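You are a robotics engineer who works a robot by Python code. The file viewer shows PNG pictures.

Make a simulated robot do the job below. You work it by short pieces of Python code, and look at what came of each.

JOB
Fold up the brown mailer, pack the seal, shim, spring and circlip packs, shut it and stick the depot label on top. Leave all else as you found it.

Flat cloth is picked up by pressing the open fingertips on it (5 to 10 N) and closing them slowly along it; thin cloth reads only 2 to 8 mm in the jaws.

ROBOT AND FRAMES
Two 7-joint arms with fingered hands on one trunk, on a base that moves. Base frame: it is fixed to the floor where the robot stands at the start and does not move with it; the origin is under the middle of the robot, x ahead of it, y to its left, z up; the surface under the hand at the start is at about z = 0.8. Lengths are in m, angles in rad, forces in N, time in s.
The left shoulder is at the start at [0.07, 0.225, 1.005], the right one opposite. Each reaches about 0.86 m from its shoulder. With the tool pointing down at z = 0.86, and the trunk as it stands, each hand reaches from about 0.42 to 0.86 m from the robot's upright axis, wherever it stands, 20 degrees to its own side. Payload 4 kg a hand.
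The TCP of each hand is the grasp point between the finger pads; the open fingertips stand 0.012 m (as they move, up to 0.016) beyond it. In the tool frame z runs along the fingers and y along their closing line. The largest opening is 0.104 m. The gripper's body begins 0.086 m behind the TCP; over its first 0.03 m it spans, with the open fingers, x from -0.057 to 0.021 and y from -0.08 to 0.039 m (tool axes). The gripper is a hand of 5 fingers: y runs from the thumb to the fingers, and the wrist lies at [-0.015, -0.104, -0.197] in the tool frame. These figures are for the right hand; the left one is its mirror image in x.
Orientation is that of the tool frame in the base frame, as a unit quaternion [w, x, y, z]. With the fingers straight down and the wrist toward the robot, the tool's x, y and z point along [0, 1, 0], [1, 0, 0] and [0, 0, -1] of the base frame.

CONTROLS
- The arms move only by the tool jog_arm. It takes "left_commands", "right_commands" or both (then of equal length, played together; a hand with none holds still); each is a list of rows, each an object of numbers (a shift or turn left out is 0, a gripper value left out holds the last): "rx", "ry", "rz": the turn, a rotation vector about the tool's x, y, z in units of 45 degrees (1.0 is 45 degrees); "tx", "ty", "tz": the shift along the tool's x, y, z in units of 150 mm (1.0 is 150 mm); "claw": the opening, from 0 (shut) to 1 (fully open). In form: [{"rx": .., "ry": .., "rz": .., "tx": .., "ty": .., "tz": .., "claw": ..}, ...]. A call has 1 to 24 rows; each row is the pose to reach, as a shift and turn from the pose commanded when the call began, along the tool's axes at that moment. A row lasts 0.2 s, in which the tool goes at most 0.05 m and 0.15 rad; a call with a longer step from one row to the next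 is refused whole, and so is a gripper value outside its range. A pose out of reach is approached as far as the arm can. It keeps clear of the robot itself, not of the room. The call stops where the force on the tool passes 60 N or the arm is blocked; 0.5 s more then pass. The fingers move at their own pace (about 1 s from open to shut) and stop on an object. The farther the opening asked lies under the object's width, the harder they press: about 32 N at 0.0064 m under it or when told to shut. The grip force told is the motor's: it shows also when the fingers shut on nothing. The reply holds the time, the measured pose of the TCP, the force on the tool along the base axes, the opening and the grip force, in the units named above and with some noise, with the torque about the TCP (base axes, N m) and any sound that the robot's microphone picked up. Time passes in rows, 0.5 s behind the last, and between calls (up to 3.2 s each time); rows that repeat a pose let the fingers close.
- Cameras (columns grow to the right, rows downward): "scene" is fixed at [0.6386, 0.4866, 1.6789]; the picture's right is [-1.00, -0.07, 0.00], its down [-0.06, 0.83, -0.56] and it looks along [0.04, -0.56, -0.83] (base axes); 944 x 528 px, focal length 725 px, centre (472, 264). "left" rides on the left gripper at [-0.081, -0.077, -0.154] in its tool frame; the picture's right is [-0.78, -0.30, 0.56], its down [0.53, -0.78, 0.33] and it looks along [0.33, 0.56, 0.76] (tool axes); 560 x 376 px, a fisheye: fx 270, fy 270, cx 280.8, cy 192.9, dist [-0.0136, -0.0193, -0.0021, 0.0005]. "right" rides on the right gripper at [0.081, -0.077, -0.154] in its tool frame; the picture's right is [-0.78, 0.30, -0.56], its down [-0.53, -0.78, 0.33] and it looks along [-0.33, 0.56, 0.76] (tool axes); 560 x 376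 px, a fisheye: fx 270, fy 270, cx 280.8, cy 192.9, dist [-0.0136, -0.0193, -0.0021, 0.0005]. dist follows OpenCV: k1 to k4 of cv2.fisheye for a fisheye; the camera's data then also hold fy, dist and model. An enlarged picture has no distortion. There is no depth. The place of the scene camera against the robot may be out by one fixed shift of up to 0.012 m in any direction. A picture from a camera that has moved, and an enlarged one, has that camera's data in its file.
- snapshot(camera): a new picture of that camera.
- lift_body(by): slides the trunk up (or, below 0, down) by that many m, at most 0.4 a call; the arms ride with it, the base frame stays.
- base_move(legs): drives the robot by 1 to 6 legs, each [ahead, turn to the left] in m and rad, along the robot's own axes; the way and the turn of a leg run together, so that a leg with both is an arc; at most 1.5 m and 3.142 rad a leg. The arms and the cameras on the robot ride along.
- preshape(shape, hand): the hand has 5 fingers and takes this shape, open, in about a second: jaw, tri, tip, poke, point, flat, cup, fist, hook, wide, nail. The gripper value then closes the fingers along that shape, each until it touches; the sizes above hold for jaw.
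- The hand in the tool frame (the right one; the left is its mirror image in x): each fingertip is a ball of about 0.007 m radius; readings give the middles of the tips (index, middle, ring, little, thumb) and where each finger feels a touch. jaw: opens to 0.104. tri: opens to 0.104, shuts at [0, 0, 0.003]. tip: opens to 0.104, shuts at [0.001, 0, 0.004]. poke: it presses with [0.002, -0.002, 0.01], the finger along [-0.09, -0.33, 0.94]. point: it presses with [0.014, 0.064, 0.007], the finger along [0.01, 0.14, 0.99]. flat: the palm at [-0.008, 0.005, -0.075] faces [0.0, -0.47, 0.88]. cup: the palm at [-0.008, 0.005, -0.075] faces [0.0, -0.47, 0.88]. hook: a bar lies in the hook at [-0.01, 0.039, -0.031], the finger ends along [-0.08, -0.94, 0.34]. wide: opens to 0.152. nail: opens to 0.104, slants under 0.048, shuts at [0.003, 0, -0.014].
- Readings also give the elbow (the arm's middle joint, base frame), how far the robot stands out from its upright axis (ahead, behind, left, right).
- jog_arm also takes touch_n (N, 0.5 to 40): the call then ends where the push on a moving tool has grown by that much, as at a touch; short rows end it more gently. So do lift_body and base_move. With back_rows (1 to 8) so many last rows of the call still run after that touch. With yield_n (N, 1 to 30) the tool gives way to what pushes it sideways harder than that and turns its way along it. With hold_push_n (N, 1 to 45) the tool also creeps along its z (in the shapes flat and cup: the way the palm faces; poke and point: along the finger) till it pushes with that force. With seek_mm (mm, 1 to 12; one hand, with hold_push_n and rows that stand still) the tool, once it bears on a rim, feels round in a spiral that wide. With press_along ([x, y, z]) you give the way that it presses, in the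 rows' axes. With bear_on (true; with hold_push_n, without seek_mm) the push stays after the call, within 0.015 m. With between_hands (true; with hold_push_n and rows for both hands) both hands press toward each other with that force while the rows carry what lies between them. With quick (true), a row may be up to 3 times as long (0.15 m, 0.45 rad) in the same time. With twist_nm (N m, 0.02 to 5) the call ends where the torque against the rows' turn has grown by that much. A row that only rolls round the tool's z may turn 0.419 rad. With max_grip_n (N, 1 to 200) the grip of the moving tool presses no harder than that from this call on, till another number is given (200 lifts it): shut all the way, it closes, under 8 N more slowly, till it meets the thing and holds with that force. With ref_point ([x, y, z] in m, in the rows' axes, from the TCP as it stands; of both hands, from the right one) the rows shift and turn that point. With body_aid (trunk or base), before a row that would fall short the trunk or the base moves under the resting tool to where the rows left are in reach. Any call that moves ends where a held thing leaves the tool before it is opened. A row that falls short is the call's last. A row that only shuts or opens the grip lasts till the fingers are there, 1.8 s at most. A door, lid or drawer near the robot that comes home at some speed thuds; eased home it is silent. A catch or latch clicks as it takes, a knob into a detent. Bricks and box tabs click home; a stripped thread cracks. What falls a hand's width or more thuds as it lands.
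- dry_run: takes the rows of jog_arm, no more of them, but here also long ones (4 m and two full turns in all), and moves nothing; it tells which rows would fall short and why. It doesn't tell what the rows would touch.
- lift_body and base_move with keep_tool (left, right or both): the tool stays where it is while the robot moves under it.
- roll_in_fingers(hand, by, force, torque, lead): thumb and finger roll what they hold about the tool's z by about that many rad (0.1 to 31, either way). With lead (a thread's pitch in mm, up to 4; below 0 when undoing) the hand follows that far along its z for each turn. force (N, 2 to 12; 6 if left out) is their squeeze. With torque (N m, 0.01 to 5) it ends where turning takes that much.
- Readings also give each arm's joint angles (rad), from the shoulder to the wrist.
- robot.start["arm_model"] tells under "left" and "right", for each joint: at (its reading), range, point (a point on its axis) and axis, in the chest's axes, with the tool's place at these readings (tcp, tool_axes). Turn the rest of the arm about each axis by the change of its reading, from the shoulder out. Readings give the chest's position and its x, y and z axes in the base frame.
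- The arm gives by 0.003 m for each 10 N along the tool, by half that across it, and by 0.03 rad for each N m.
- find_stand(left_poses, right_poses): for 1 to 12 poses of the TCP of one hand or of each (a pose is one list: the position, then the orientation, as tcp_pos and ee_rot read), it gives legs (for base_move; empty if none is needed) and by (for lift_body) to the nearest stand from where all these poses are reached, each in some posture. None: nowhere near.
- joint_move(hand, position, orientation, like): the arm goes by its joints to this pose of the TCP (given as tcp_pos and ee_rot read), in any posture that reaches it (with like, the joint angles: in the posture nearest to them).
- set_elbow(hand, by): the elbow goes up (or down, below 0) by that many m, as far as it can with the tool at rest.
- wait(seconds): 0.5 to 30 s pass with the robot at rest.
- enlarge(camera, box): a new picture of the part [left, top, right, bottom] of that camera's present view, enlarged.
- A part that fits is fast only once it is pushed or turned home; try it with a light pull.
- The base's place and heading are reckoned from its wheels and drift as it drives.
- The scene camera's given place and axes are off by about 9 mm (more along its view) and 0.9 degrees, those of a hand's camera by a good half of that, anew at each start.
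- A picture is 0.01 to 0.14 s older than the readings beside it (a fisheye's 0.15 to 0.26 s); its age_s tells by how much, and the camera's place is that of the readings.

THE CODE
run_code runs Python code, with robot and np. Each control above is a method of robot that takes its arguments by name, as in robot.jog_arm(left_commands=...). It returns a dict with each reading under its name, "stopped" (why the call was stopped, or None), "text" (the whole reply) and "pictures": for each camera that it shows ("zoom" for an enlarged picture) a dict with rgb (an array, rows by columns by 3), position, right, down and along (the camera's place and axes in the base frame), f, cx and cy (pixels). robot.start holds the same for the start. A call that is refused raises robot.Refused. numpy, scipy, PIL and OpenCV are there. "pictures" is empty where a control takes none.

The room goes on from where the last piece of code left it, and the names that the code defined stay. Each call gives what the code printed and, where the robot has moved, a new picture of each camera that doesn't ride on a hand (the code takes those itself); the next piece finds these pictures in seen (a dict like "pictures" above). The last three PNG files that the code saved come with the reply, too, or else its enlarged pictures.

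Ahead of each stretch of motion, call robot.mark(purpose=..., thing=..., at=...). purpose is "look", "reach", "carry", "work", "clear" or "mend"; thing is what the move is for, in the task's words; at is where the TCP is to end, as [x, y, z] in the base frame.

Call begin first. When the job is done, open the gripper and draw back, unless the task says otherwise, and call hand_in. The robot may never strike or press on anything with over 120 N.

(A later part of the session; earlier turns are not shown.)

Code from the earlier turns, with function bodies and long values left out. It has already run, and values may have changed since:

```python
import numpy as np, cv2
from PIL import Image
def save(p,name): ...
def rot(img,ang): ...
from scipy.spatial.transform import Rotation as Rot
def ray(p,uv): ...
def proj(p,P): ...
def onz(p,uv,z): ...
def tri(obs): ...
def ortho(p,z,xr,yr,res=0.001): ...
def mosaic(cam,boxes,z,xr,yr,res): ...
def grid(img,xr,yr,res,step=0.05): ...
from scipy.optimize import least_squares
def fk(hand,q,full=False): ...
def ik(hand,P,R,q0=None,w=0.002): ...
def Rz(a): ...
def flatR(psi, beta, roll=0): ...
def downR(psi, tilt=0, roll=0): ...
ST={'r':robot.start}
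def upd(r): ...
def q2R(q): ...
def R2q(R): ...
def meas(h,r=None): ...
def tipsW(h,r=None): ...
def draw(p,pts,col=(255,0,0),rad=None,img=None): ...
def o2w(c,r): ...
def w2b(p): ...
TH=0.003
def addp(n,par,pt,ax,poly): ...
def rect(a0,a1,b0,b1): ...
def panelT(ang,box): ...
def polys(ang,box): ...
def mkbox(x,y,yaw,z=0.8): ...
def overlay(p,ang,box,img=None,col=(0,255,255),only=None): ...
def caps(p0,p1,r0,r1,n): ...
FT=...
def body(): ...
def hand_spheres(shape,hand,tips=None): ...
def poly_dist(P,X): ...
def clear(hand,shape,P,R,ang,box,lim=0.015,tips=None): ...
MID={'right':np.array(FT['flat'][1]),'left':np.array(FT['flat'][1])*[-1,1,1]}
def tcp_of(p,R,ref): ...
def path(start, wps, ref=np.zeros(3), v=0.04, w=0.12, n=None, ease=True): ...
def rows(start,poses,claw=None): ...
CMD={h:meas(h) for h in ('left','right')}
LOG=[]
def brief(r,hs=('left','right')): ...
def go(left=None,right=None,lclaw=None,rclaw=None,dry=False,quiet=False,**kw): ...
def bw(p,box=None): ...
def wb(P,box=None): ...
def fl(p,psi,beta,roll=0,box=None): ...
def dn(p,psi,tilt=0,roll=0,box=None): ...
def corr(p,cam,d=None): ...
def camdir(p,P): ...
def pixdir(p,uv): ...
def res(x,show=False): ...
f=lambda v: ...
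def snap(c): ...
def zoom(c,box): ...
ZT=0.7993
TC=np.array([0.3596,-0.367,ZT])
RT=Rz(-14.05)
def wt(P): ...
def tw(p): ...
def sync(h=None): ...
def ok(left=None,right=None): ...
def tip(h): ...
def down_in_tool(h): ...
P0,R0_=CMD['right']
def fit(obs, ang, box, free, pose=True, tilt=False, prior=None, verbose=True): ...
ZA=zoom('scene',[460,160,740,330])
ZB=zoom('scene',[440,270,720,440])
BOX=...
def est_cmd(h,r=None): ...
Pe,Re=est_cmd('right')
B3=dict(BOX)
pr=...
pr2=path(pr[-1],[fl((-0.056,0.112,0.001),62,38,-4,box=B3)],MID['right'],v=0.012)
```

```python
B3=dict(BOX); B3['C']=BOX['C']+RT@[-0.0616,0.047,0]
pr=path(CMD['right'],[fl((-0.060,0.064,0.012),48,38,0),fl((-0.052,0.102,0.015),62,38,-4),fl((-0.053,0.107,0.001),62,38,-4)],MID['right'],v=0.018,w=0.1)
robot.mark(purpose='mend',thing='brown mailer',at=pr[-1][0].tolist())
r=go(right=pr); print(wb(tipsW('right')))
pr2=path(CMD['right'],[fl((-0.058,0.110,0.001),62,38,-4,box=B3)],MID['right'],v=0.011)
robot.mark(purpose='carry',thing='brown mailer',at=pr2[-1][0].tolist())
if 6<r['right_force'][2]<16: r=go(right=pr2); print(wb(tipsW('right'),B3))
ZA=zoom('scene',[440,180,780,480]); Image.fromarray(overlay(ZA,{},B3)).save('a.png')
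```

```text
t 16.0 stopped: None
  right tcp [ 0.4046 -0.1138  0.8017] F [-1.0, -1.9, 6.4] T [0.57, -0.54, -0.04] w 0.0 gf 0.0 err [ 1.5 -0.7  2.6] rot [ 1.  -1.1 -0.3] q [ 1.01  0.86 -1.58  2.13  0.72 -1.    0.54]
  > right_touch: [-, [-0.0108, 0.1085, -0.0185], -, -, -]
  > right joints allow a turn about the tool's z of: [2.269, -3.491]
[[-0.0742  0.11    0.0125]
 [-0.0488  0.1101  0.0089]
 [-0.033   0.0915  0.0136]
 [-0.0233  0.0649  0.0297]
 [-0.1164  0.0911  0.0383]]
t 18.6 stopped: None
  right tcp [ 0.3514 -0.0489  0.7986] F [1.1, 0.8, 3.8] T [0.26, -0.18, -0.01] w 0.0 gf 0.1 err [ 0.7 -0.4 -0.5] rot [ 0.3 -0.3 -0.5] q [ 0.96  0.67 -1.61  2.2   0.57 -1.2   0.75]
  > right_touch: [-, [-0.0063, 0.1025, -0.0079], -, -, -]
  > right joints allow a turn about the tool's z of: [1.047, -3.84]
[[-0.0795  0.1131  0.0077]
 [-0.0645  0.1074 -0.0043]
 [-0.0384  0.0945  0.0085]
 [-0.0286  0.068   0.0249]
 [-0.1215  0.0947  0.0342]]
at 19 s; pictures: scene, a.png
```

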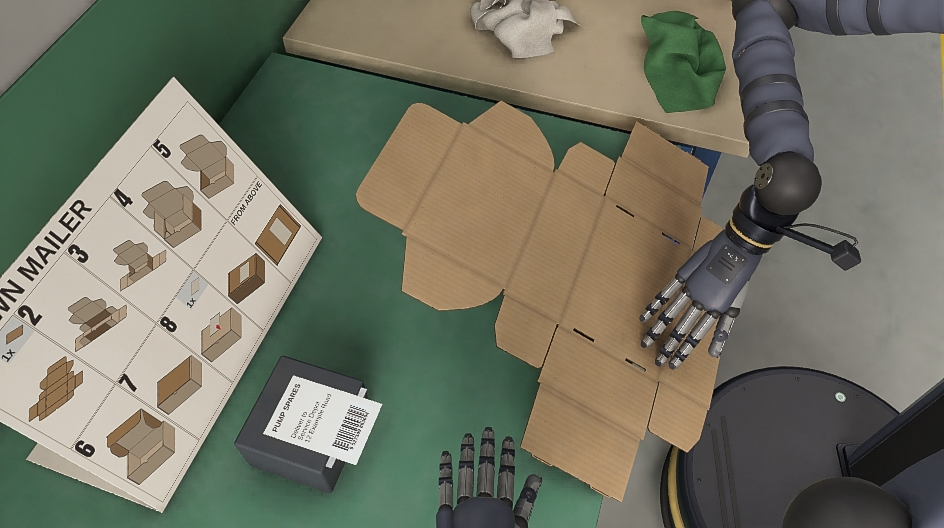

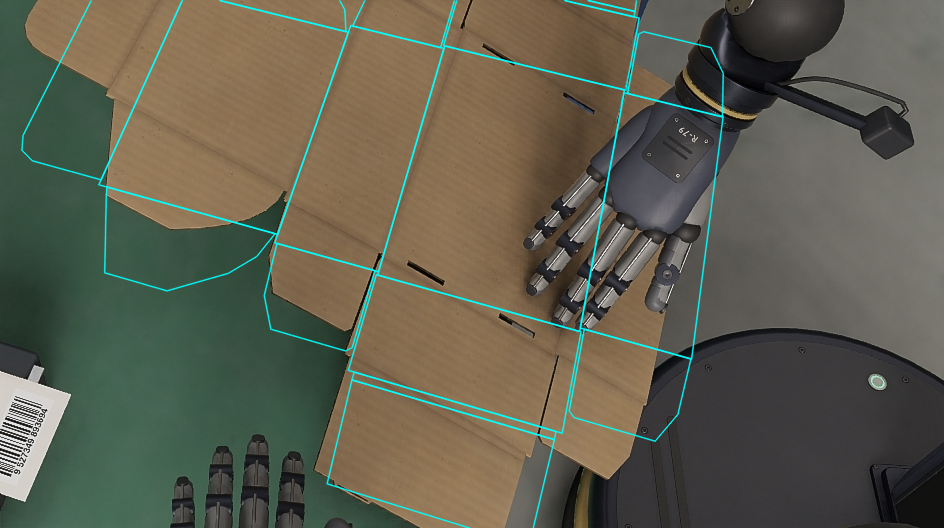

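```python
ZA=zoom('scene',[480,150,780,400]); save(ZA,'a.png')
ZB=zoom('scene',[340,80,700,330]); save(ZB,'b.png')
ZL_=zoom('left',[150,0,430,200]); ZR_=zoom('right',[150,0,480,250]); Image.fromarray(np.hstack([ZL_['rgb'],ZR_['rgb']]).astype(np.uint8)).save('c.png')
print(r['right_fingertips'])
```

```text
[[0.0116, 0.0961, -0.0254], [-0.0037, 0.0997, -0.013], [-0.0335, 0.0977, -0.024], [-0.0548, 0.076, -0.0358], [0.0397, 0.0569, -0.0473]]
at 19 s; pictures: a.png, b.png, c.png
```

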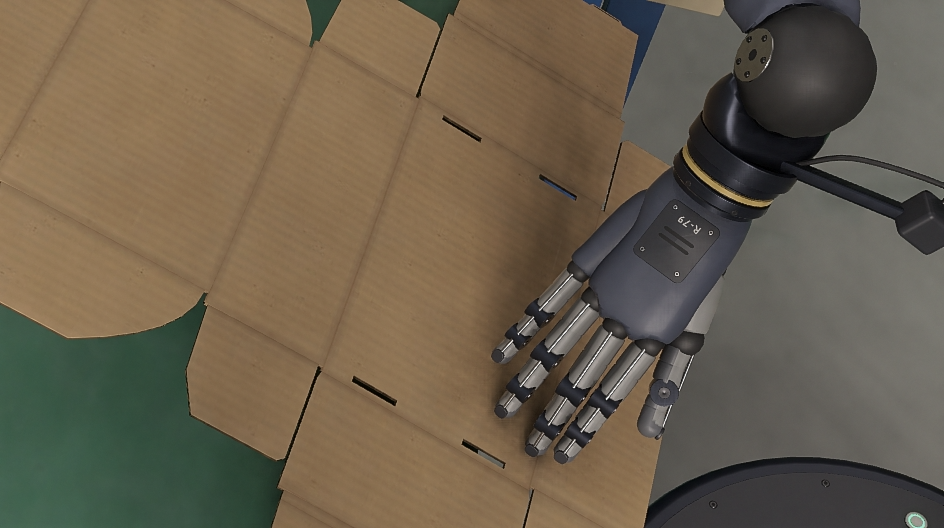

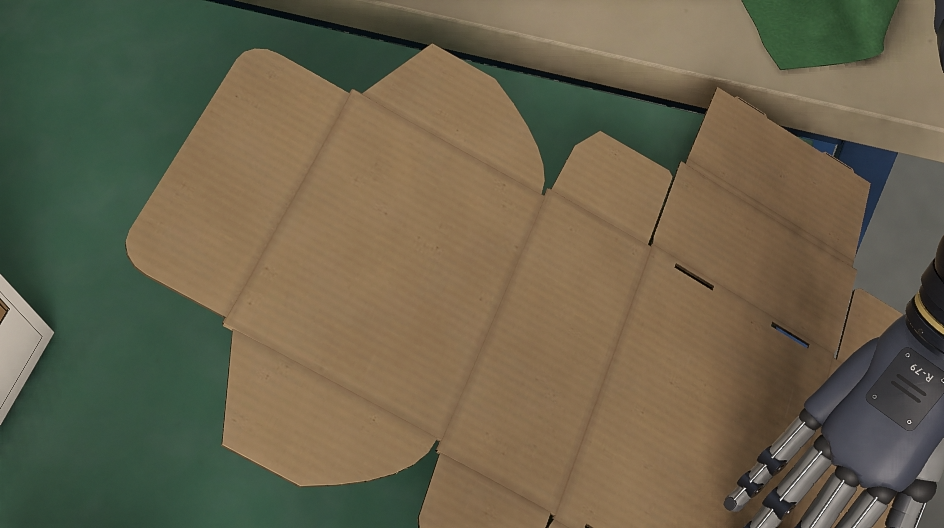

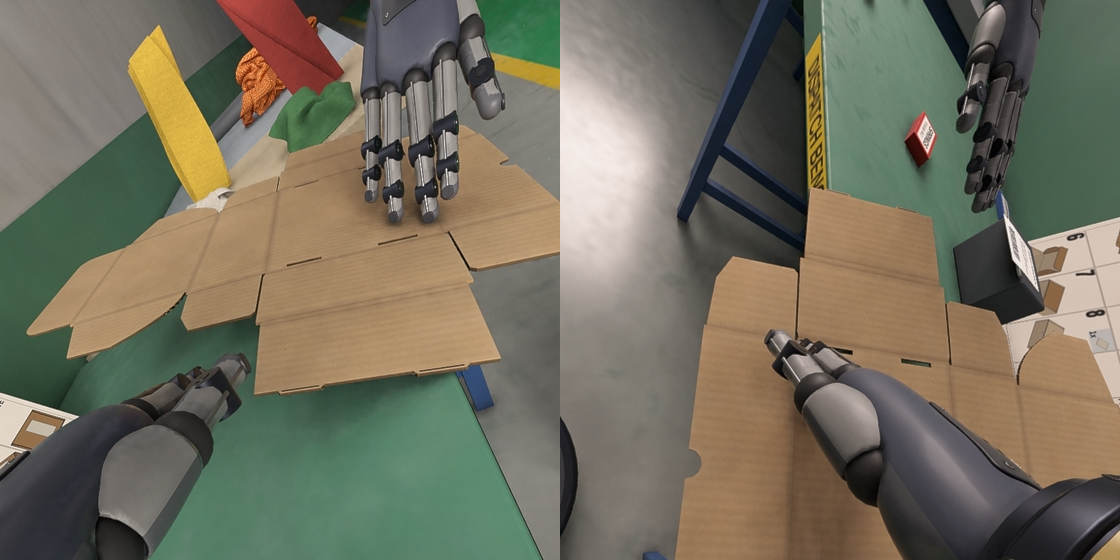

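```python
ob=[(ZA,'base',(.057,-.1123),(444,118)),(ZA,'base',(-.057,-.1123),(576,197)),(ZA,'base',(.057,.1123),(354,379)),(ZA,'base',(-.057,.1123),(504,466)),(ZA,'back',(.1612,.116),(204,305)),(ZA,'ebL',(.1435,.1885),(189,413)),
(ZB,'lid',(.3126,-.108),(352,90)),(ZB,'lid',(.3126,.108),(223,323)),(ZB,'dustL',(.279,.182),(223,445)),(ZB,'dustL',(.228,.182),(300,485)),(ZB,'dustR',(.279,-.182),(432,44)),(ZB,'inR',(.071,-.2905),(718,88)),(ZB,'inR',(-.071,-.2905),(870,184)),
(ZL_,'inL',(.071,.2905),(255,391)),(ZL_,'inL',(-.071,.2905),(501,358)),(ZL_,'dustL',(.279,.182),(67,357)),(ZL_,'ebL',(.1435,.1885),(186,329)),(ZL_,'base',(-.057,.1123),(417,236)),(ZL_,'base',(.057,.1123),(288,265)),
(ZR_,'inL',(-.071,.2905),(251,188)),(ZR_,'inL',(.071,.2905),(373,213)),(ZR_,'front',(-.1605,.116),(145,324)),(ZR_,'ebL',(.1435,.1885),(435,311))]
angS,BS=fit(ob,{},B3,['back','lid','sideL','sideR','front'],tilt=True)
print(wb(tipsW('right'),BS)); print(wt(tipsW('right')))
for n,Q in polys(angS,BS).items():
    if n in ('base','dustL','ebL','inL','tuck','inR'): print(n,wt(Q).round(3).tolist())
ZP=zoom('right',[250,0,400,60]); save(ZP,'a.png')
```

```text
fit [  0.4595  -0.0805 -17.5221   0.0127 -23.698    1.2582  -4.0977  -0.0386   0.3453   0.0433   1.8397] ['back', 'lid', 'sideL', 'sideR', 'front'] res mm [0.7 2.1 1.  0.3 1.7 0.5 0.8 0.5 1.1 0.6 0.4 0.7 0.8 0.3 0.6 1.7 0.9 0.6 1.6 2.4 1.7 1.9 0.4] table [0.0274 0.3022 0.0127]
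[[-0.0805  0.0943  0.0277]
 [-0.0713  0.0891  0.0107]
 [-0.0416  0.0778  0.0119]
 [-0.0246  0.0522  0.0229]
 [-0.1072  0.0742  0.0689]]
[[-0.0525  0.4008  0.0077]
 [-0.0375  0.3951 -0.0043]
 [-0.0114  0.3822  0.0085]
 [-0.0016  0.3557  0.0249]
 [-0.0945  0.3824  0.0342]]
base [[-0.05, 0.188, -0.02], [-0.038, 0.425, -0.015], [0.104, 0.416, 0.048], [0.092, 0.18, 0.043]]
tuck [[0.323, 0.387, 0.126], [0.379, 0.384, 0.146], [0.39, 0.376, 0.15], [0.394, 0.362, 0.151], [0.386, 0.199, 0.148], [0.38, 0.185, 0.146], [0.369, 0.179, 0.142], [0.312, 0.182, 0.122]]
dustL [[0.184, 0.401, 0.076], [0.192, 0.424, 0.079], [0.209, 0.444, 0.085], [0.248, 0.471, 0.099], [0.295, 0.468, 0.116], [0.317, 0.393, 0.124]]
ebL [[0.107, 0.413, 0.049], [0.11, 0.481, 0.05], [0.114, 0.485, 0.051], [0.168, 0.482, 0.071], [0.179, 0.456, 0.075], [0.181, 0.409, 0.075]]
inL [[-0.03, 0.515, -0.011], [-0.023, 0.595, -0.008], [0.106, 0.587, 0.049], [0.105, 0.506, 0.049]]
inR [[-0.052, 0.098, -0.02], [-0.053, 0.017, -0.02], [0.076, 0.009, 0.037], [0.084, 0.09, 0.04]]
at 19 s; pictures: a.png
```

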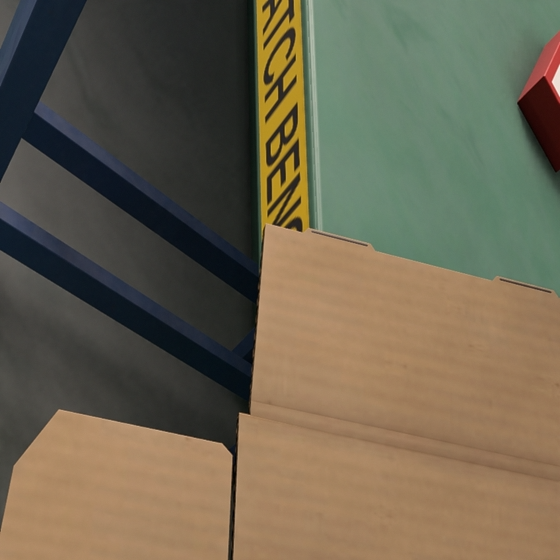

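```python
BL=mkbox(0,0,-17.5,ZT); BL['C']=tw([0.030,0.302,0])
WR={'left':np.array([0.015,-0.104,-0.197]),'right':np.array([-0.015,-0.104,-0.197])}
def sdist(P,X):
    n=np.cross(P[1]-P[0],P[2]-P[1]); n/=np.linalg.norm(n); return poly_dist(P,X)
IDX={'left':np.array(FT['flat'][0])*[-1,1,1],'right':np.array(FT['flat'][0])}
SL,NL=hand_spheres('flat','left')
def plan_back(shoulder,ths=(12,25,40,55,70,85,100,115,125),dmax=0.615,dust=8):
    Q={th:polys({'back':th,'dustL':dust},BL) for th in ths}; T={th:panelT({'back':th,'dustL':dust},BL)['dustL'] for th in ths}
    def pose(th,v):
        R,t=T[th]; p=R@np.array([v[0],v[1],-0.0075-v[5]])+t; Rh=BL['R']@flatR(v[2]*100,v[3]*100,v[4]*100); return p-Rh@IDX['left'],Rh
    def f1(th,v):
        P,R=pose(th,v); X=SL[:,:3]@R.T+P; out=[]
        for n in ('back','lid','ebL','sideL','inL','tuck'): out.append(np.maximum(0,0.007-(poly_dist(Q[th][n],X)-SL[:,3]-TH/2)).max()*1000)
        d=poly_dist(Q[th]['dustL'],X)-SL[:,3]-TH/2; fin=np.isin(NL,['index','middle','ring'])
        out+=[d[fin].min()*1000,max(0,0.007-d[~fin].min())*1000,max(0,0.008-(X[:,2]-SL[:,3]-ZT).min())*1000,max(0,np.linalg.norm(P+R@WR['left']-shoulder)-dmax)*1000]
        out+=[v[5]*300,(v[0]-0.225)*30,(v[1]-0.14)*100,v[4]*1.5,(v[3]-0.1)*1.0]
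        return out
    V=[];v=np.array([0.235,0.15,-0.55,0.15,0,0.002])
    for th in ths:
        vp=v.copy()
        s=least_squares(lambda u:np.r_[f1(th,u),(u-vp)[2:5]*2,(u-vp)[:2]*30],v,bounds=([0.2,0.12,-1.2,-0.2,-0.9,0],[0.29,0.16,0,0.8,1.2,0.012]),x_scale=[.01,.01,.1,.1,.1,.003]); v=s.x
        P,R=pose(th,v); V.append((P,R)); print(th,v.round(3),'viol',np.round(f1(th,v)[:10],1),'wd %.3f'%np.linalg.norm(P+R@WR['left']-shoulder))
    return V
V=plan_back(np.array([0.07,0.225,1.195]))
print(); V=plan_back(np.r_[Rz(-17.5)[:2,:2]@[0.07,0.225],1.195])
```

```text
12 [ 0.219  0.145 -0.388  0.022 -0.101  0.003] viol [ 0.   0.   0.1  0.   0.   0.  -0.4  0.   0.   0. ] wd 0.615
25 [ 0.217  0.142 -0.402 -0.094 -0.066  0.002] viol [ 0.   0.   0.   0.   0.   0.  -0.3  0.   0.   0. ] wd 0.615
40 [ 0.217  0.141 -0.487 -0.14   0.043  0.003] viol [ 0.   0.   0.   0.   0.   0.  -0.2  0.   0.   0. ] wd 0.615
55 [ 0.216  0.141 -0.573 -0.164  0.101  0.004] viol [ 0.   0.   0.   0.   0.   0.  -0.3  0.   0.   0. ] wd 0.615
70 [ 0.217  0.142 -0.671 -0.167  0.153  0.003] viol [ 0.   0.   0.   0.   0.   0.  -0.3  0.   0.   0. ] wd 0.615
85 [ 0.221  0.14  -0.819 -0.035  0.146  0.   ] viol [ 0.  0.  0.  0.  0.  0. -0.  0.  0.  0.] wd 0.615
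100 [ 0.223  0.14  -0.826 -0.007  0.093  0.   ] viol [ 0.  0.  0.  0.  0.  0. -0.  0.  0.  0.] wd 0.585
115 [ 0.224  0.14  -0.81   0.008  0.06   0.   ] viol [0. 0. 0. 0. 0. 0. 0. 0. 0. 0.] wd 0.551
125 [ 0.225  0.14  -0.802  0.002  0.146  0.   ] viol [ 0.  0.  0.  0.  0.  0. -0.  0.  0.  0.] wd 0.526

12 [ 0.223  0.142 -0.553 -0.021  0.044  0.   ] viol [ 0.  0.  0.  0.  0.  0. -0.  0.  0.  0.] wd 0.615
25 [ 0.222  0.141 -0.573 -0.091  0.037  0.   ] viol [ 0.  0.  0.  0.  0.  0. -0.  0.  0.  0.] wd 0.615
40 [ 0.223  0.14  -0.614 -0.158  0.038  0.   ] viol [ 0.  0.  0.  0.  0.  0. -0.  0.  0.  0.] wd 0.615
55 [ 0.224  0.14  -0.691 -0.178  0.046  0.   ] viol [ 0.  0.  0.  0.  0.  0. -0.  0.  0.  0.] wd 0.615
70 [ 0.224  0.14  -0.771 -0.147  0.028  0.   ] viol [ 0.  0.  0.  0.  0.  0. -0.  0.  0.  0.] wd 0.607
85 [ 0.225  0.14  -0.816 -0.101  0.017  0.   ] viol [ 0.  0.  0.  0.  0.  0. -0.  0.  0.  0.] wd 0.583
100 [ 0.225  0.14  -0.832 -0.059  0.011  0.   ] viol [ 0.  0.  0.  0.  0.  0. -0.  0.  0.  0.] wd 0.550
115 [ 0.225  0.14  -0.83  -0.036  0.04   0.   ] viol [ 0.  0.  0.  0.  0.  0. -0.  0.  0.  0.] wd 0.516
125 [ 0.225  0.141 -0.83  -0.038  0.136  0.   ] viol [ 0.  0.  0.  0.  0.  0. -0.  0.  0.  0.] wd 0.495
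at 19 s; pictures: none, as the robot has not moved
```

```python
robot.mark(purpose='reach',thing='brown mailer',at=meas('left')[0].tolist())
r=upd(robot.base_move(legs=[[0,-0.35]],keep_tool='both')); brief(r)
print(r['robot x, y, heading'],r['chest position'],r['right_fingertips'],r.get('right_touch'))
ZA=zoom('scene',[480,150,780,400]); ZH=zoom('scene',[420,380,620,492])
Image.fromarray(np.vstack([draw(ZA,tipsW('right'),rad=0.007,img=overlay(ZA,angS,BS)),draw(ZH,tipsW('left'),rad=0.007)])).save('a.png')
```

```text
t 20.2 stopped: None
  left tcp [0.6337 0.2779 0.8374] F [-0.8, -0.3, 0.4] T [0.01, 0.02, -0.04] w 0.0 gf 0.0 err [ 0.6  2.8 -0.7] rot [ 0.1  0.2 -0.3] q [ 1.24  0.34 -0.84  0.04  1.77 -1.63 -1.99]
  right tcp [ 0.3488 -0.0495  0.7978] F [-3.2, -0.6, 3.6] T [0.22, -0.28, 0.16] w 0.0 gf 0.1 err [-1.9 -1.  -1.3] rot [-0.1 -0.   0.3] q [ 0.96  0.65 -1.62  2.2   0.58 -1.2   0.74]
  > right_touch: [-, [-0.0142, 0.1084, -0.0162], -, -, -]
  > cut short: leg 1
[-0.0023, 0.0016, -0.009] [0.0, 0.0002, 1.1941] [[0.0116, 0.0961, -0.0254], [-0.0131, 0.1088, -0.0211], [-0.0335, 0.0977, -0.024], [-0.0548, 0.076, -0.0358], [0.0397, 0.0569, -0.0473]] [None, [-0.0142, 0.1084, -0.0162], None, None, None]
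at 20 s; pictures: scene, a.png
```

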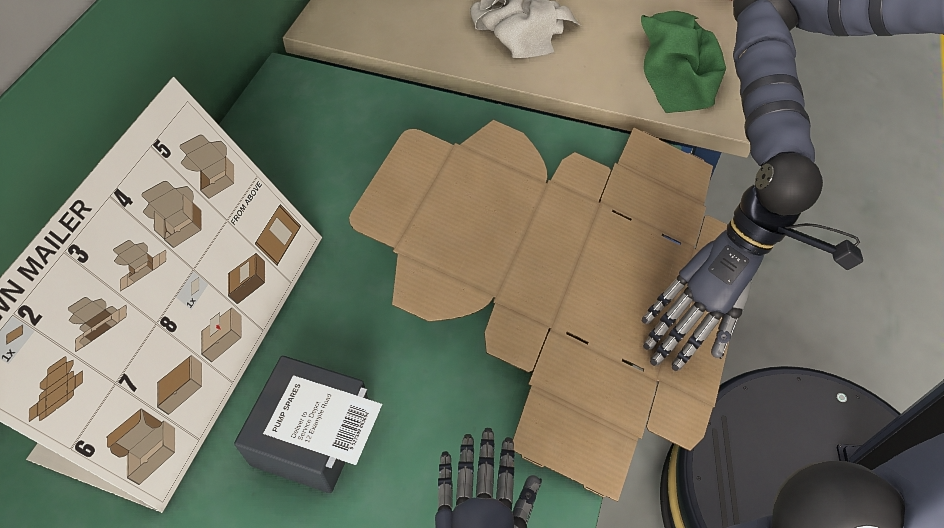

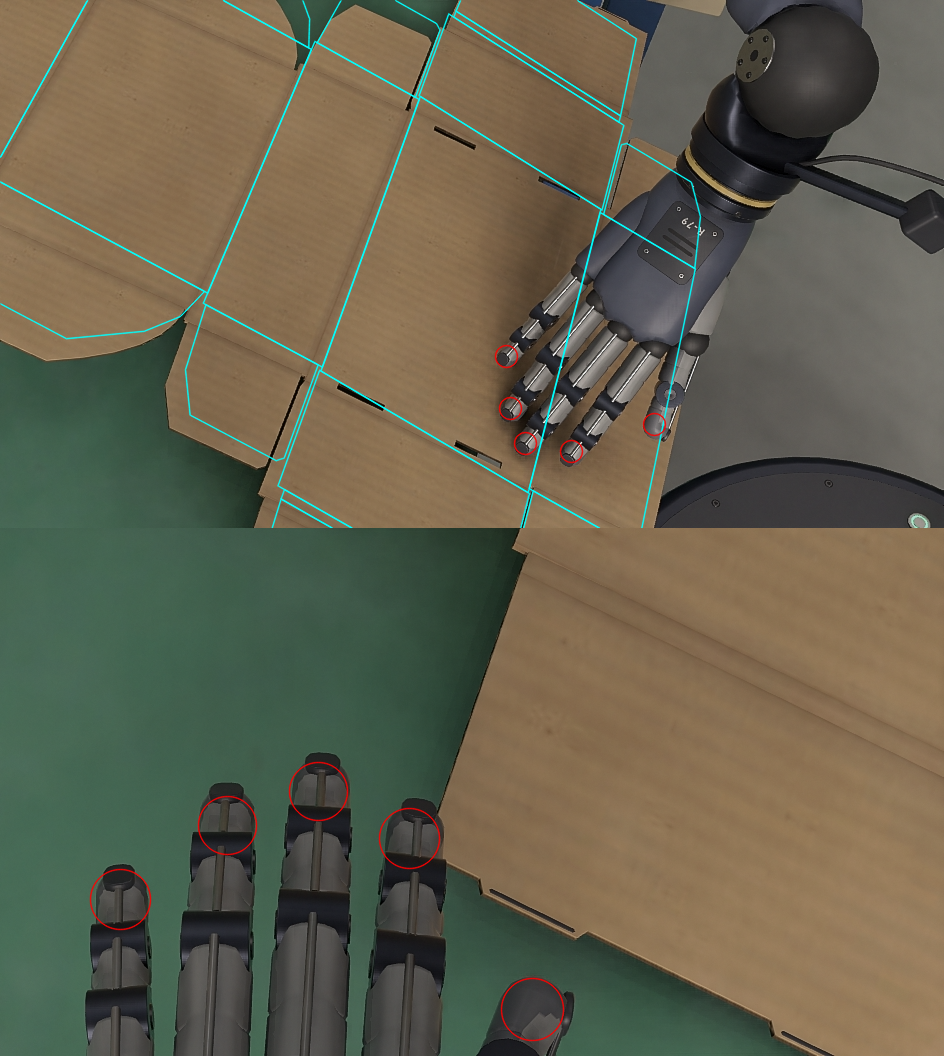

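```python
ZA=zoom('scene',[480,150,780,400]); ZB=zoom('scene',[340,80,700,330]); ZL_=zoom('left',[150,0,430,200])
save(ZB,'b.png'); save(ZL_,'c.png')
```

```text
at 20 s; pictures: b.png, c.png
```

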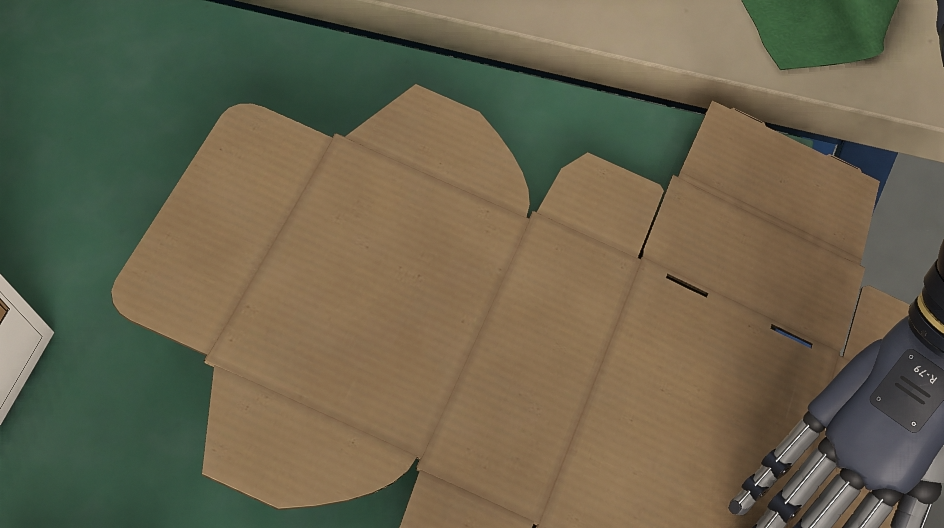

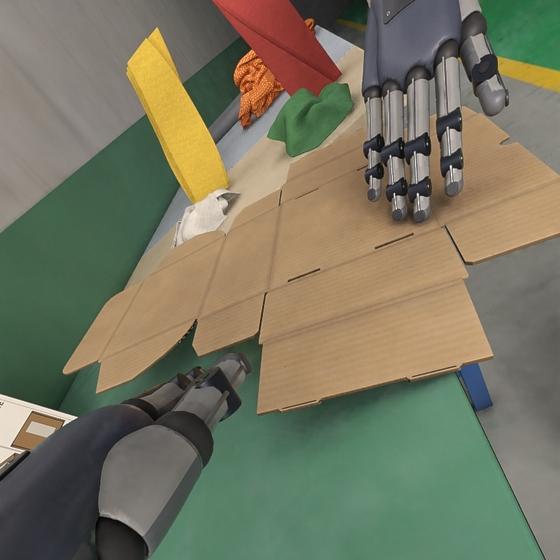

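```python
ob=[(ZA,'base',(.057,-.1123),(435,130)),(ZA,'base',(.057,.1123),(338,387)),(ZA,'base',(-.057,.1123),(500,464)),(ZA,'ebL',(.1435,.1885),(169,427)),
(ZB,'base',(-.057,-.1123),(811,346)),(ZB,'lid',(.3126,-.108),(335,134)),(ZB,'lid',(.3126,.108),(205,360)),(ZB,'dustL',(.279,.182),(203,473)),(ZB,'dustL',(.228,.182),(280,508)),(ZB,'dustR',(.279,-.182),(416,85)),(ZB,'inR',(.071,-.2905),(712,101)),(ZB,'inR',(-.071,-.2905),(880,181)),
(ZL_,'inL',(.071,.2905),(258,411)),(ZL_,'inL',(-.071,.2905),(494,356)),(ZL_,'dustL',(.279,.182),(97,391)),(ZL_,'ebL',(.1435,.1885),(199,355)),(ZL_,'base',(-.057,.1123),(413,237)),(ZL_,'base',(.057,.1123),(288,279))]
angS,BS=fit(ob,{},mkbox(0.46,-0.08,-17.5,ZT),['back','sideL'],tilt=True)
for n,Q in polys(angS,BS).items():
    if n in ('base','dustL','ebL','inL'): print(n,wt(Q).round(3).tolist())
BL=mkbox(0,0,BS['yaw'],ZT); c=wt(BS['C']); BL['C']=tw([np.hypot(c[0],c[2]),c[1],0])
# dispenser as a box in table coordinates
def box_dist(X,lo,hi):
    Xt=wt(X); return np.linalg.norm(np.maximum(0,np.maximum(np.array(lo)-Xt,Xt-np.array(hi))),axis=1)
def disp_clear(hand,shape,P,R,tips=None):
    S,N=hand_spheres(shape,hand,tips); X=S[:,:3]@R.T+P
    d=np.minimum(box_dist(X,[.303,.570,0],[.43,.695,.075]),box_dist(X,[.27,.59,.06],[.40,.675,.08]))-S[:,3]; return '%s %.0f'%(N[d.argmin()],d.min()*1000)
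sync('left')
pl=path(CMD['left'],[fl((0.175,0.255,0.055),-68,8,box=BL),fl((0.205,0.205,0.034),-56,4,box=BL)],MID['left'],v=0.025,w=0.09)
for P,R in pl: print(clear('left','flat',P,R,angS,BS,0.02),disp_clear('left','flat',P,R),np.linalg.norm(P+R@WR['left']-[0.07,0.225,1.195]).round(3))
print(ok(left=pl))
```

```text
fit [  0.4615  -0.0807 -18.0422   0.0069 -14.9983   1.0375  -3.8415   0.072 ] ['back', 'sideL'] res mm [1.6 1.8 2.1 1.4 1.1 1.3 0.7 0.8 0.3 1.1 0.3 2.4 0.5 1.2 3.  1.8 1.5 1.8] table [0.0293 0.3025 0.0069]
base [[-0.054, 0.189, -0.014], [-0.038, 0.426, -0.01], [0.111, 0.415, 0.03], [0.096, 0.179, 0.026]]
dustL [[0.195, 0.399, 0.047], [0.203, 0.422, 0.049], [0.221, 0.442, 0.052], [0.262, 0.468, 0.061], [0.311, 0.465, 0.07], [0.333, 0.389, 0.074]]
ebL [[0.114, 0.412, 0.031], [0.119, 0.48, 0.032], [0.123, 0.484, 0.033], [0.179, 0.48, 0.044], [0.19, 0.454, 0.046], [0.191, 0.407, 0.046]]
inL [[-0.029, 0.516, -0.007], [-0.02, 0.596, -0.005], [0.116, 0.586, 0.032], [0.114, 0.506, 0.031]]
{} little 78 0.647
{} little 60 0.658
{} little 42 0.669
{} little 26 0.677
{} little 13 0.683
{} little 8 0.678
{} little 12 0.667
{} little 20 0.657
{'z': 'index 20'} little 24 0.653
DRY: left hand would fall short: row 1, 2, 3, 4, 5, 6, 7, 8, 9 (row 1: joint 4 at its end (1 is at the shoulder); short by 0.006 m and 0.0 rad; the last pose is in reach with the trunk moved by -0.05 m; with body_aid the robot looks for a place from which the rows are in reach)
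False
at 20 s; pictures: scene
```

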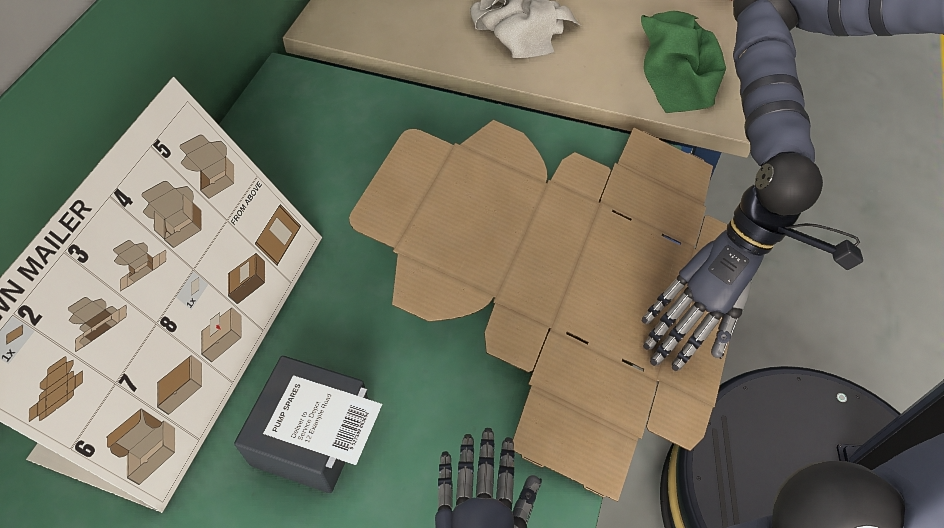

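```python
print(wb(tip('left'),BL))
pl=path(CMD['left'],[fl((0.15,0.275,0.06),-56,9,box=BL)],MID['left'],v=0.025,w=0.09)
for P,R in pl: print(clear('left','flat',P,R,angS,BS,0.02),disp_clear('left','flat',P,R),np.linalg.norm(P+R@WR['left']-[0.07,0.225,1.195]).round(3))
if ok(left=pl):
    robot.mark(purpose='reach',thing='brown mailer',at=pl[-1][0].tolist())
    r=go(left=pl)
    if not r['stopped'] and r['left_joint angles'][3]>0.35:
        r=upd(robot.base_move(legs=[[0,-0.35]],keep_tool='both')); brief(r)
        print(r['robot x, y, heading'],r['chest position'],r['right_fingertips'],r.get('right_touch'))
```

```text
[0.0918 0.3054 0.0805]
{} little 79 0.64
{} little 68 0.635
{} little 58 0.63
{} little 48 0.625
{} little 42 0.622
t 21.8 stopped: None
  left tcp [0.6545 0.2207 0.8081] F [-0.2, 0.0, 1.1] T [0.02, -0.01, -0.01] w 0.0 gf 0.1 err [-0.1  0.9  0.7] rot [-0.1  0.2 -0. ] q [ 0.92  0.49 -0.72  0.65  1.85 -1.25 -1.56]
  > right_touch: [[0.0126, 0.098, -0.0195], [-0.0113, 0.1093, -0.0202], -, -, -]
  > left joints allow a turn about the tool's z of: [0.175, -0.873]
t 25.8 stopped: None
  left tcp [0.6531 0.2212 0.8081] F [0.0, 0.3, 0.1] T [-0.01, -0.02, -0.01] w 0.0 gf 0.0 err [-1.5  1.4  0.7] rot [ 0.  -0.2 -0.3] q [ 0.39  1.01 -0.44  1.09  2.11 -1.09 -1.51]
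  right tcp [ 0.3498 -0.0478  0.7985] F [-0.2, -0.7, 3.6] T [0.24, -0.21, 0.0] w 0.0 gf 0.0 err [-0.9  0.7 -0.6] rot [ 0.3 -0.7  0.4] q [ 1.03  0.28 -1.66  1.95  0.72 -1.15  0.5 ]
  > right_touch: [-, [-0.0112, 0.1075, -0.0154], -, -, -]
[0.0024, -0.0002, -0.362] [-0.0015, 0.0009, 1.1946] [[0.0125, 0.0959, -0.0249], [-0.0099, 0.1058, -0.0194], [-0.0335, 0.0977, -0.024], [-0.0548, 0.076, -0.0358], [0.0397, 0.0569, -0.0473]] [None, [-0.0112, 0.1075, -0.0154], None, None, None]
at 26 s; pictures: scene
```

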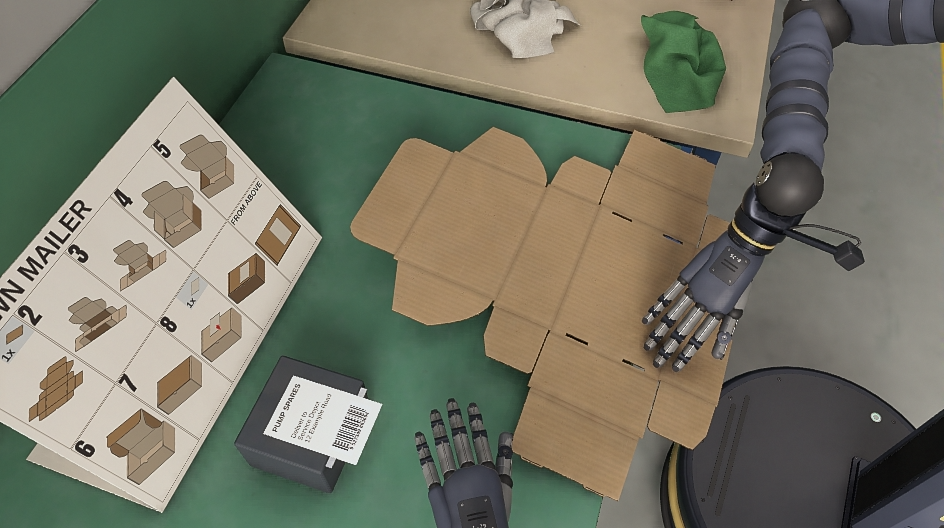

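```python
ZA=zoom('scene',[560,290,760,402]); ZH=zoom('scene',[380,380,580,492])
Image.fromarray(np.vstack([draw(ZA,tipsW('right'),rad=0.007,img=overlay(ZA,angS,BS)),draw(ZH,tipsW('left'),rad=0.007)])).save('a.png')
ZL_=zoom('left',[150,20,400,220]); Image.fromarray(overlay(ZL_,angS,BS)).save('b.png')
def shoulder(h):
    r=ST['r']; return np.array(r['chest position'])+np.array(r['chest axes']).T@[0.0698,0.225 if h=='left' else -0.225,0]
print(shoulder('left'))
V=plan_back(shoulder('left'),dmax=0.622)
```

```text
[0.1433 0.1867 1.1946]
12 [ 0.224  0.142 -0.58  -0.019  0.04   0.   ] viol [ 0.  0.  0.  0.  0.  0. -0.  0.  0.  0.] wd 0.622
25 [ 0.224  0.14  -0.605 -0.08   0.031  0.   ] viol [ 0.  0.  0.  0.  0.  0. -0.  0.  0.  0.] wd 0.622
40 [ 0.224  0.14  -0.656 -0.126  0.027  0.   ] viol [ 0.  0.  0.  0.  0.  0. -0.  0.  0.  0.] wd 0.622
55 [ 0.225  0.14  -0.733 -0.124  0.015  0.   ] viol [ 0.  0.  0.  0.  0.  0. -0.  0.  0.  0.] wd 0.620
70 [ 0.225  0.14  -0.79  -0.096  0.008  0.   ] viol [ 0.  0.  0.  0.  0.  0. -0.  0.  0.  0.] wd 0.603
85 [ 0.225  0.14  -0.82  -0.059  0.005  0.   ] viol [ 0.  0.  0.  0.  0.  0. -0.  0.  0.  0.] wd 0.573
100 [ 0.225  0.14  -0.827 -0.026  0.003  0.   ] viol [ 0.  0.  0.  0.  0.  0. -0.  0.  0.  0.] wd 0.539
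115 [ 0.225  0.14  -0.819 -0.013  0.044  0.   ] viol [ 0.  0.  0.  0.  0.  0. -0.  0.  0.  0.] wd 0.504
125 [ 0.225  0.14  -0.817 -0.019  0.141  0.   ] viol [ 0.  0.  0.  0.  0.  0. -0.  0.  0.  0.] wd 0.482
at 26 s; pictures: a.png, b.png
```

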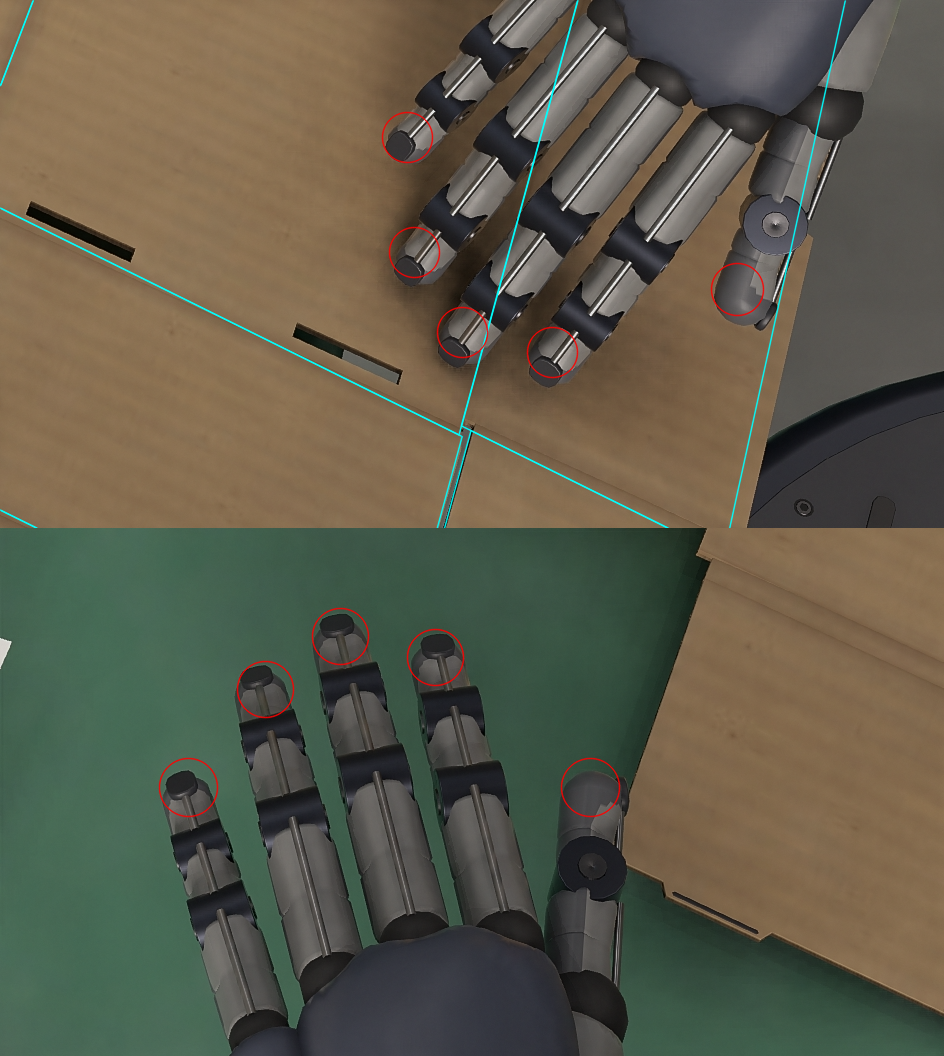

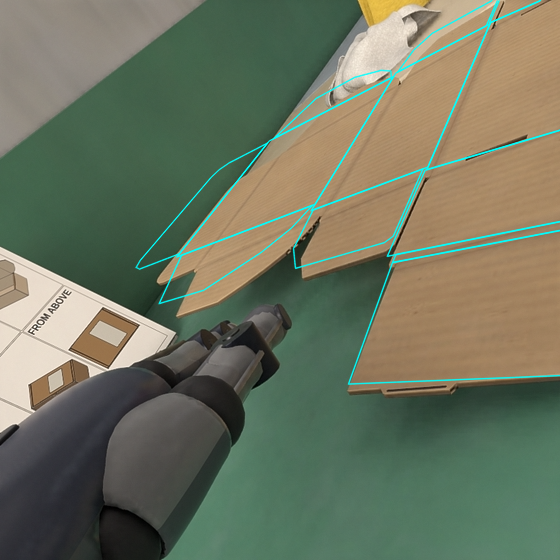

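```python
SH=dict(R=np.eye(3),t=np.array([-0.001,-0.0025,0]))
_corr=corr
def corr2(p,c):
    q=_corr(p,c)
    if c=='scene':
        q['position']=SH['R']@q['position']+SH['t']
        for k in ('right','down','along'): q[k]=SH['R']@q[k]
    return q
def snap(c): return corr2(robot.snapshot(camera=c)['pictures'][c],c)
def zoom(c,box): return corr2(robot.enlarge(camera=c,box=[int(round(v)) for v in box])['pictures']['zoom'],c)
TC=TC+SH['t']; BL['C']=BL['C']+SH['t']
B13=dict(BS); B13['R']=Rz(-18.04)@Rot.from_euler('YX',[-12.6,0.9],degrees=True).as_matrix(); B13['C']=BS['C']+SH['t']+[0,0,-0.001]
Image.fromarray(overlay(ZL_,angS,B13)).save('b.png')
sync('left')
Re_=fl((0,0,0),-56,4,box=BL)[1]; pe=bw((0.224,0.143,0.021),BL)-Re_@IDX['left']+Re_@MID['left']; print(wb(pe,BL))
pl=path(CMD['left'],[fl((0.195,0.215,0.026),-54,5,box=BL),(pe,Re_)],MID['left'],v=0.022,w=0.09)
for P,R in pl: print(clear('left','flat',P,R,angS,B13,0.02),disp_clear('left','flat',P,R),np.linalg.norm(P+R@WR['left']-shoulder('left')).round(3))
print(ok(left=pl))
```

```text
[0.2487 0.1467 0.0214]
{} little 42 0.569
{} little 36 0.572
{'inL': 'thumb 18'} little 30 0.576
{'inL': 'thumb 12', 'z': 'index 20'} little 29 0.58
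{'inL': 'thumb 8', 'z': 'index 14'} little 32 0.583
{'inL': 'thumb 13', 'z': 'index 12'} little 33 0.587
{'ebL': 'thumb 12', 'z': 'index 10'} little 32 0.592
{'dustL': 'index 17', 'ebL': 'thumb 8', 'z': 'index 9'} palm 29 0.598
{'dustL': 'index 15', 'ebL': 'thumb 9', 'z': 'index 8'} palm 28 0.604
{'dustL': 'index 13', 'ebL': 'thumb 11', 'z': 'index 8'} palm 25 0.609
{'dustL': 'thumb 11', 'ebL': 'thumb 11', 'z': 'index 8'} palm 26 0.611
True
at 26 s; pictures: scene, b.png
```

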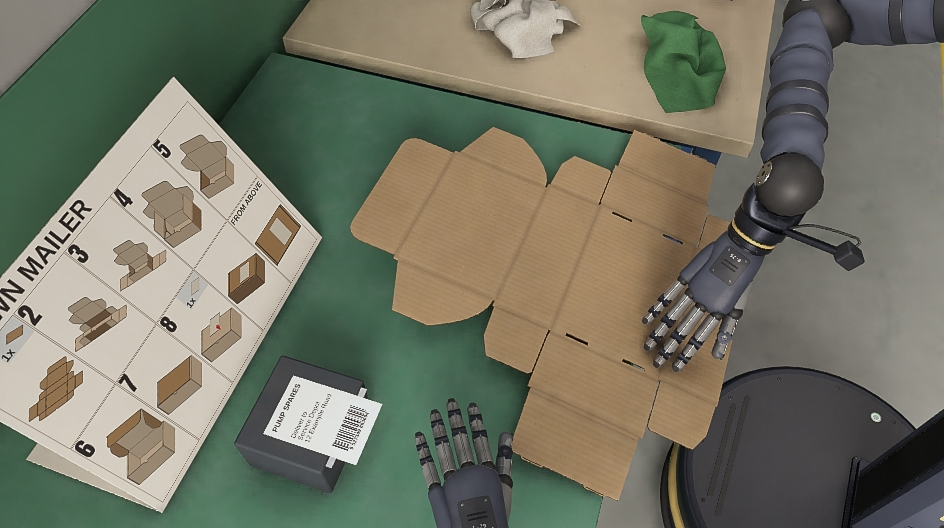

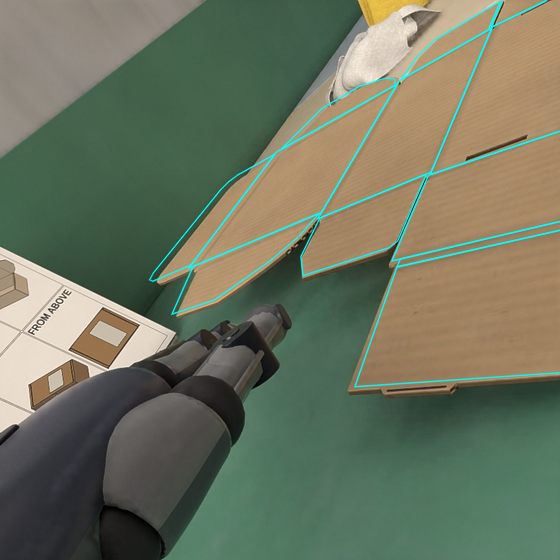

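```python
robot.mark(purpose='reach',thing='brown mailer',at=pl[-1][0].tolist())
r=go(left=pl)
print(wb(tip('right'),BL))
Hp=fl((0.018,0.04,0.012),36,33,0,box=BL)
for th in (100,115,125,135): print(th,clear('right','flat',*tcp_of(*fl((0.022,0.04,0.008),36,33,0,box=BL),MID['right']),{'back':th},BL,0.02))
t0=wb(tip('right'),BL)
pr=path(CMD['right'],[(bw(t0+[0,0,0.016],BL),CMD['right'][1]),fl((-0.03,0.08,0.032),55,36,-2,box=BL),fl((0.015,0.042,0.03),36,33,box=BL),fl((0.018,0.04,0.014),36,33,box=BL)],MID['right'],v=0.014,w=0.09)
print(len(pr),ok(right=pr))
ZL_=zoom('left',[150,20,400,220]); Image.fromarray(overlay(ZL_,angS,B13)).save('b.png')
```

```text
t 28.4 stopped: None
  left tcp [0.7091 0.0612 0.7605] F [-0.2, -0.8, 0.1] T [0.02, 0.0, 0.01] w 0.0 gf 0.0 err [ 0.1  1.2 -0.5] rot [ 0.4  0.1 -0.1] q [ 0.68  0.6  -0.54  0.75  1.93 -1.01 -1.56]
  > right_touch: [-, [-0.0113, 0.1084, -0.0155], -, -, -]
  > left joints allow a turn about the tool's z of: [0.349, -0.524]
[-0.0674  0.0935  0.001 ]
100 {'base': 'middle -2', 'z': 'middle 1'}
115 {'base': 'middle -2', 'z': 'middle 1'}
125 {'base': 'middle -2', 'back': 'little 20', 'lid': 'wrist 12', 'tuck': 'wrist -2', 'z': 'middle 1'}
135 {'base': 'middle -2', 'back': 'little 11', 'lid': 'wrist -22', 'tuck': 'wrist -52', 'dustR': 'wrist 5', 'z': 'middle 1'}
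12 True
at 28 s; pictures: scene, b.png
```

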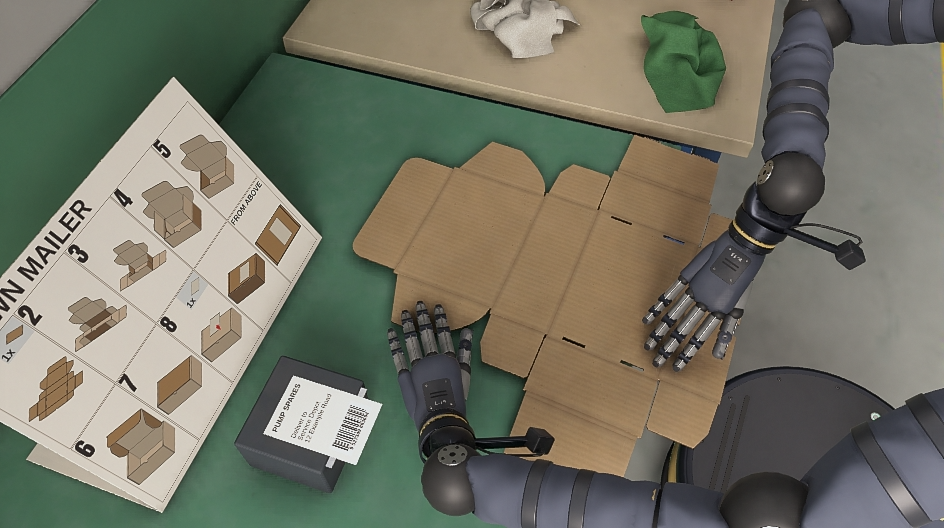

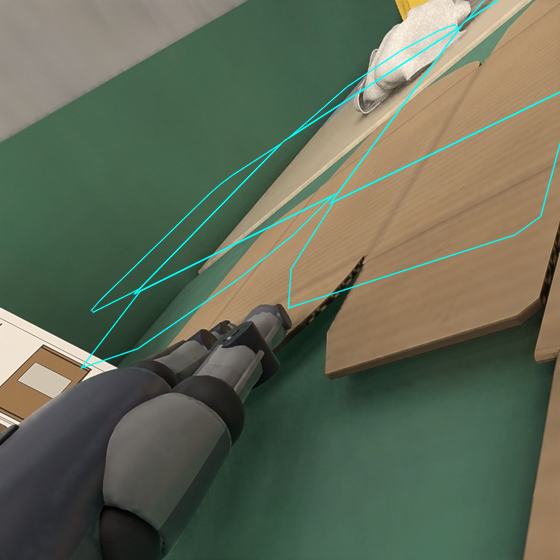

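```python
ZA=zoom('scene',[480,150,780,400]); ZB=zoom('scene',[340,80,700,330]); save(ZA,'a.png'); save(ZB,'b.png')
r=ST['r']; print(r['text']); print(wt(tipsW('right'))); print(wt(tipsW('left')))
```

```text
t: 28.4
left_tcp_pos: [0.7091, 0.0612, 0.7605]
left_ee_rot: [0.203, 0.969, 0.135, 0.028]
left_force: [-0.2, -0.8, 0.1]
left_torque: [0.02, 0.0, 0.01]
left_grip_width: 0.0
left_grasp_force: 0.0
left_shape: flat
left_fingertips: [[-0.0112, 0.0961, -0.0237], [0.0109, 0.1061, -0.0192], [0.0319, 0.0964, -0.0233], [0.055, 0.0762, -0.0363], [-0.0406, 0.0573, -0.0456]]
left_joint angles: [0.684, 0.602, -0.539, 0.752, 1.932, -1.009, -1.557]
left_elbow: [0.3834, 0.2863, 0.9923]
right_tcp_pos: [0.3497, -0.047, 0.8001]
right_ee_rot: [0.004, 0.337, 0.938, -0.083]
right_force: [0.9, 1.2, 4.1]
right_torque: [0.27, -0.26, 0.01]
right_grip_width: 0.0
right_grasp_force: 0.0
right_shape: flat
right_fingertips: [[0.0125, 0.0959, -0.0249], [-0.0108, 0.1073, -0.0206], [-0.0335, 0.0977, -0.024], [-0.0548, 0.076, -0.0358], [0.0397, 0.0569, -0.0473]]
right_touch: [-, [-0.0113, 0.1084, -0.0155], -, -, -]
right_joint angles: [1.026, 0.29, -1.653, 1.958, 0.716, -1.141, 0.497]
right_elbow: [0.2163, -0.4048, 1.0267]
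left joints allow a turn about the tool's z of: [0.349, -0.524]
trunk travel left (down, up): [-0.69, 0.25]
robot x, y, heading: [0.0024, -0.0002, -0.362]
stands out: [0.73, 0.27, 0.519, 0.357]
chest position: [-0.0014, 0.0011, 1.1946]
chest axes: [[0.9356, -0.3531, 0.0002], [0.3531, 0.9356, -0.0002], [-0.0002, 0.0002, 1.0]]
[[-0.0568  0.4055  0.0099]
 [-0.0309  0.405   0.0054]
 [-0.0145  0.3874  0.0116]
 [-0.0045  0.361   0.028 ]
 [-0.0979  0.386   0.0362]]
[[0.2649 0.4293 0.0215]
 [0.2895 0.4308 0.0214]
 [0.3025 0.4504 0.0212]
 [0.3107 0.4825 0.025 ]
 [0.2173 0.453  0.026 ]]
at 28 s; pictures: a.png, b.png
```

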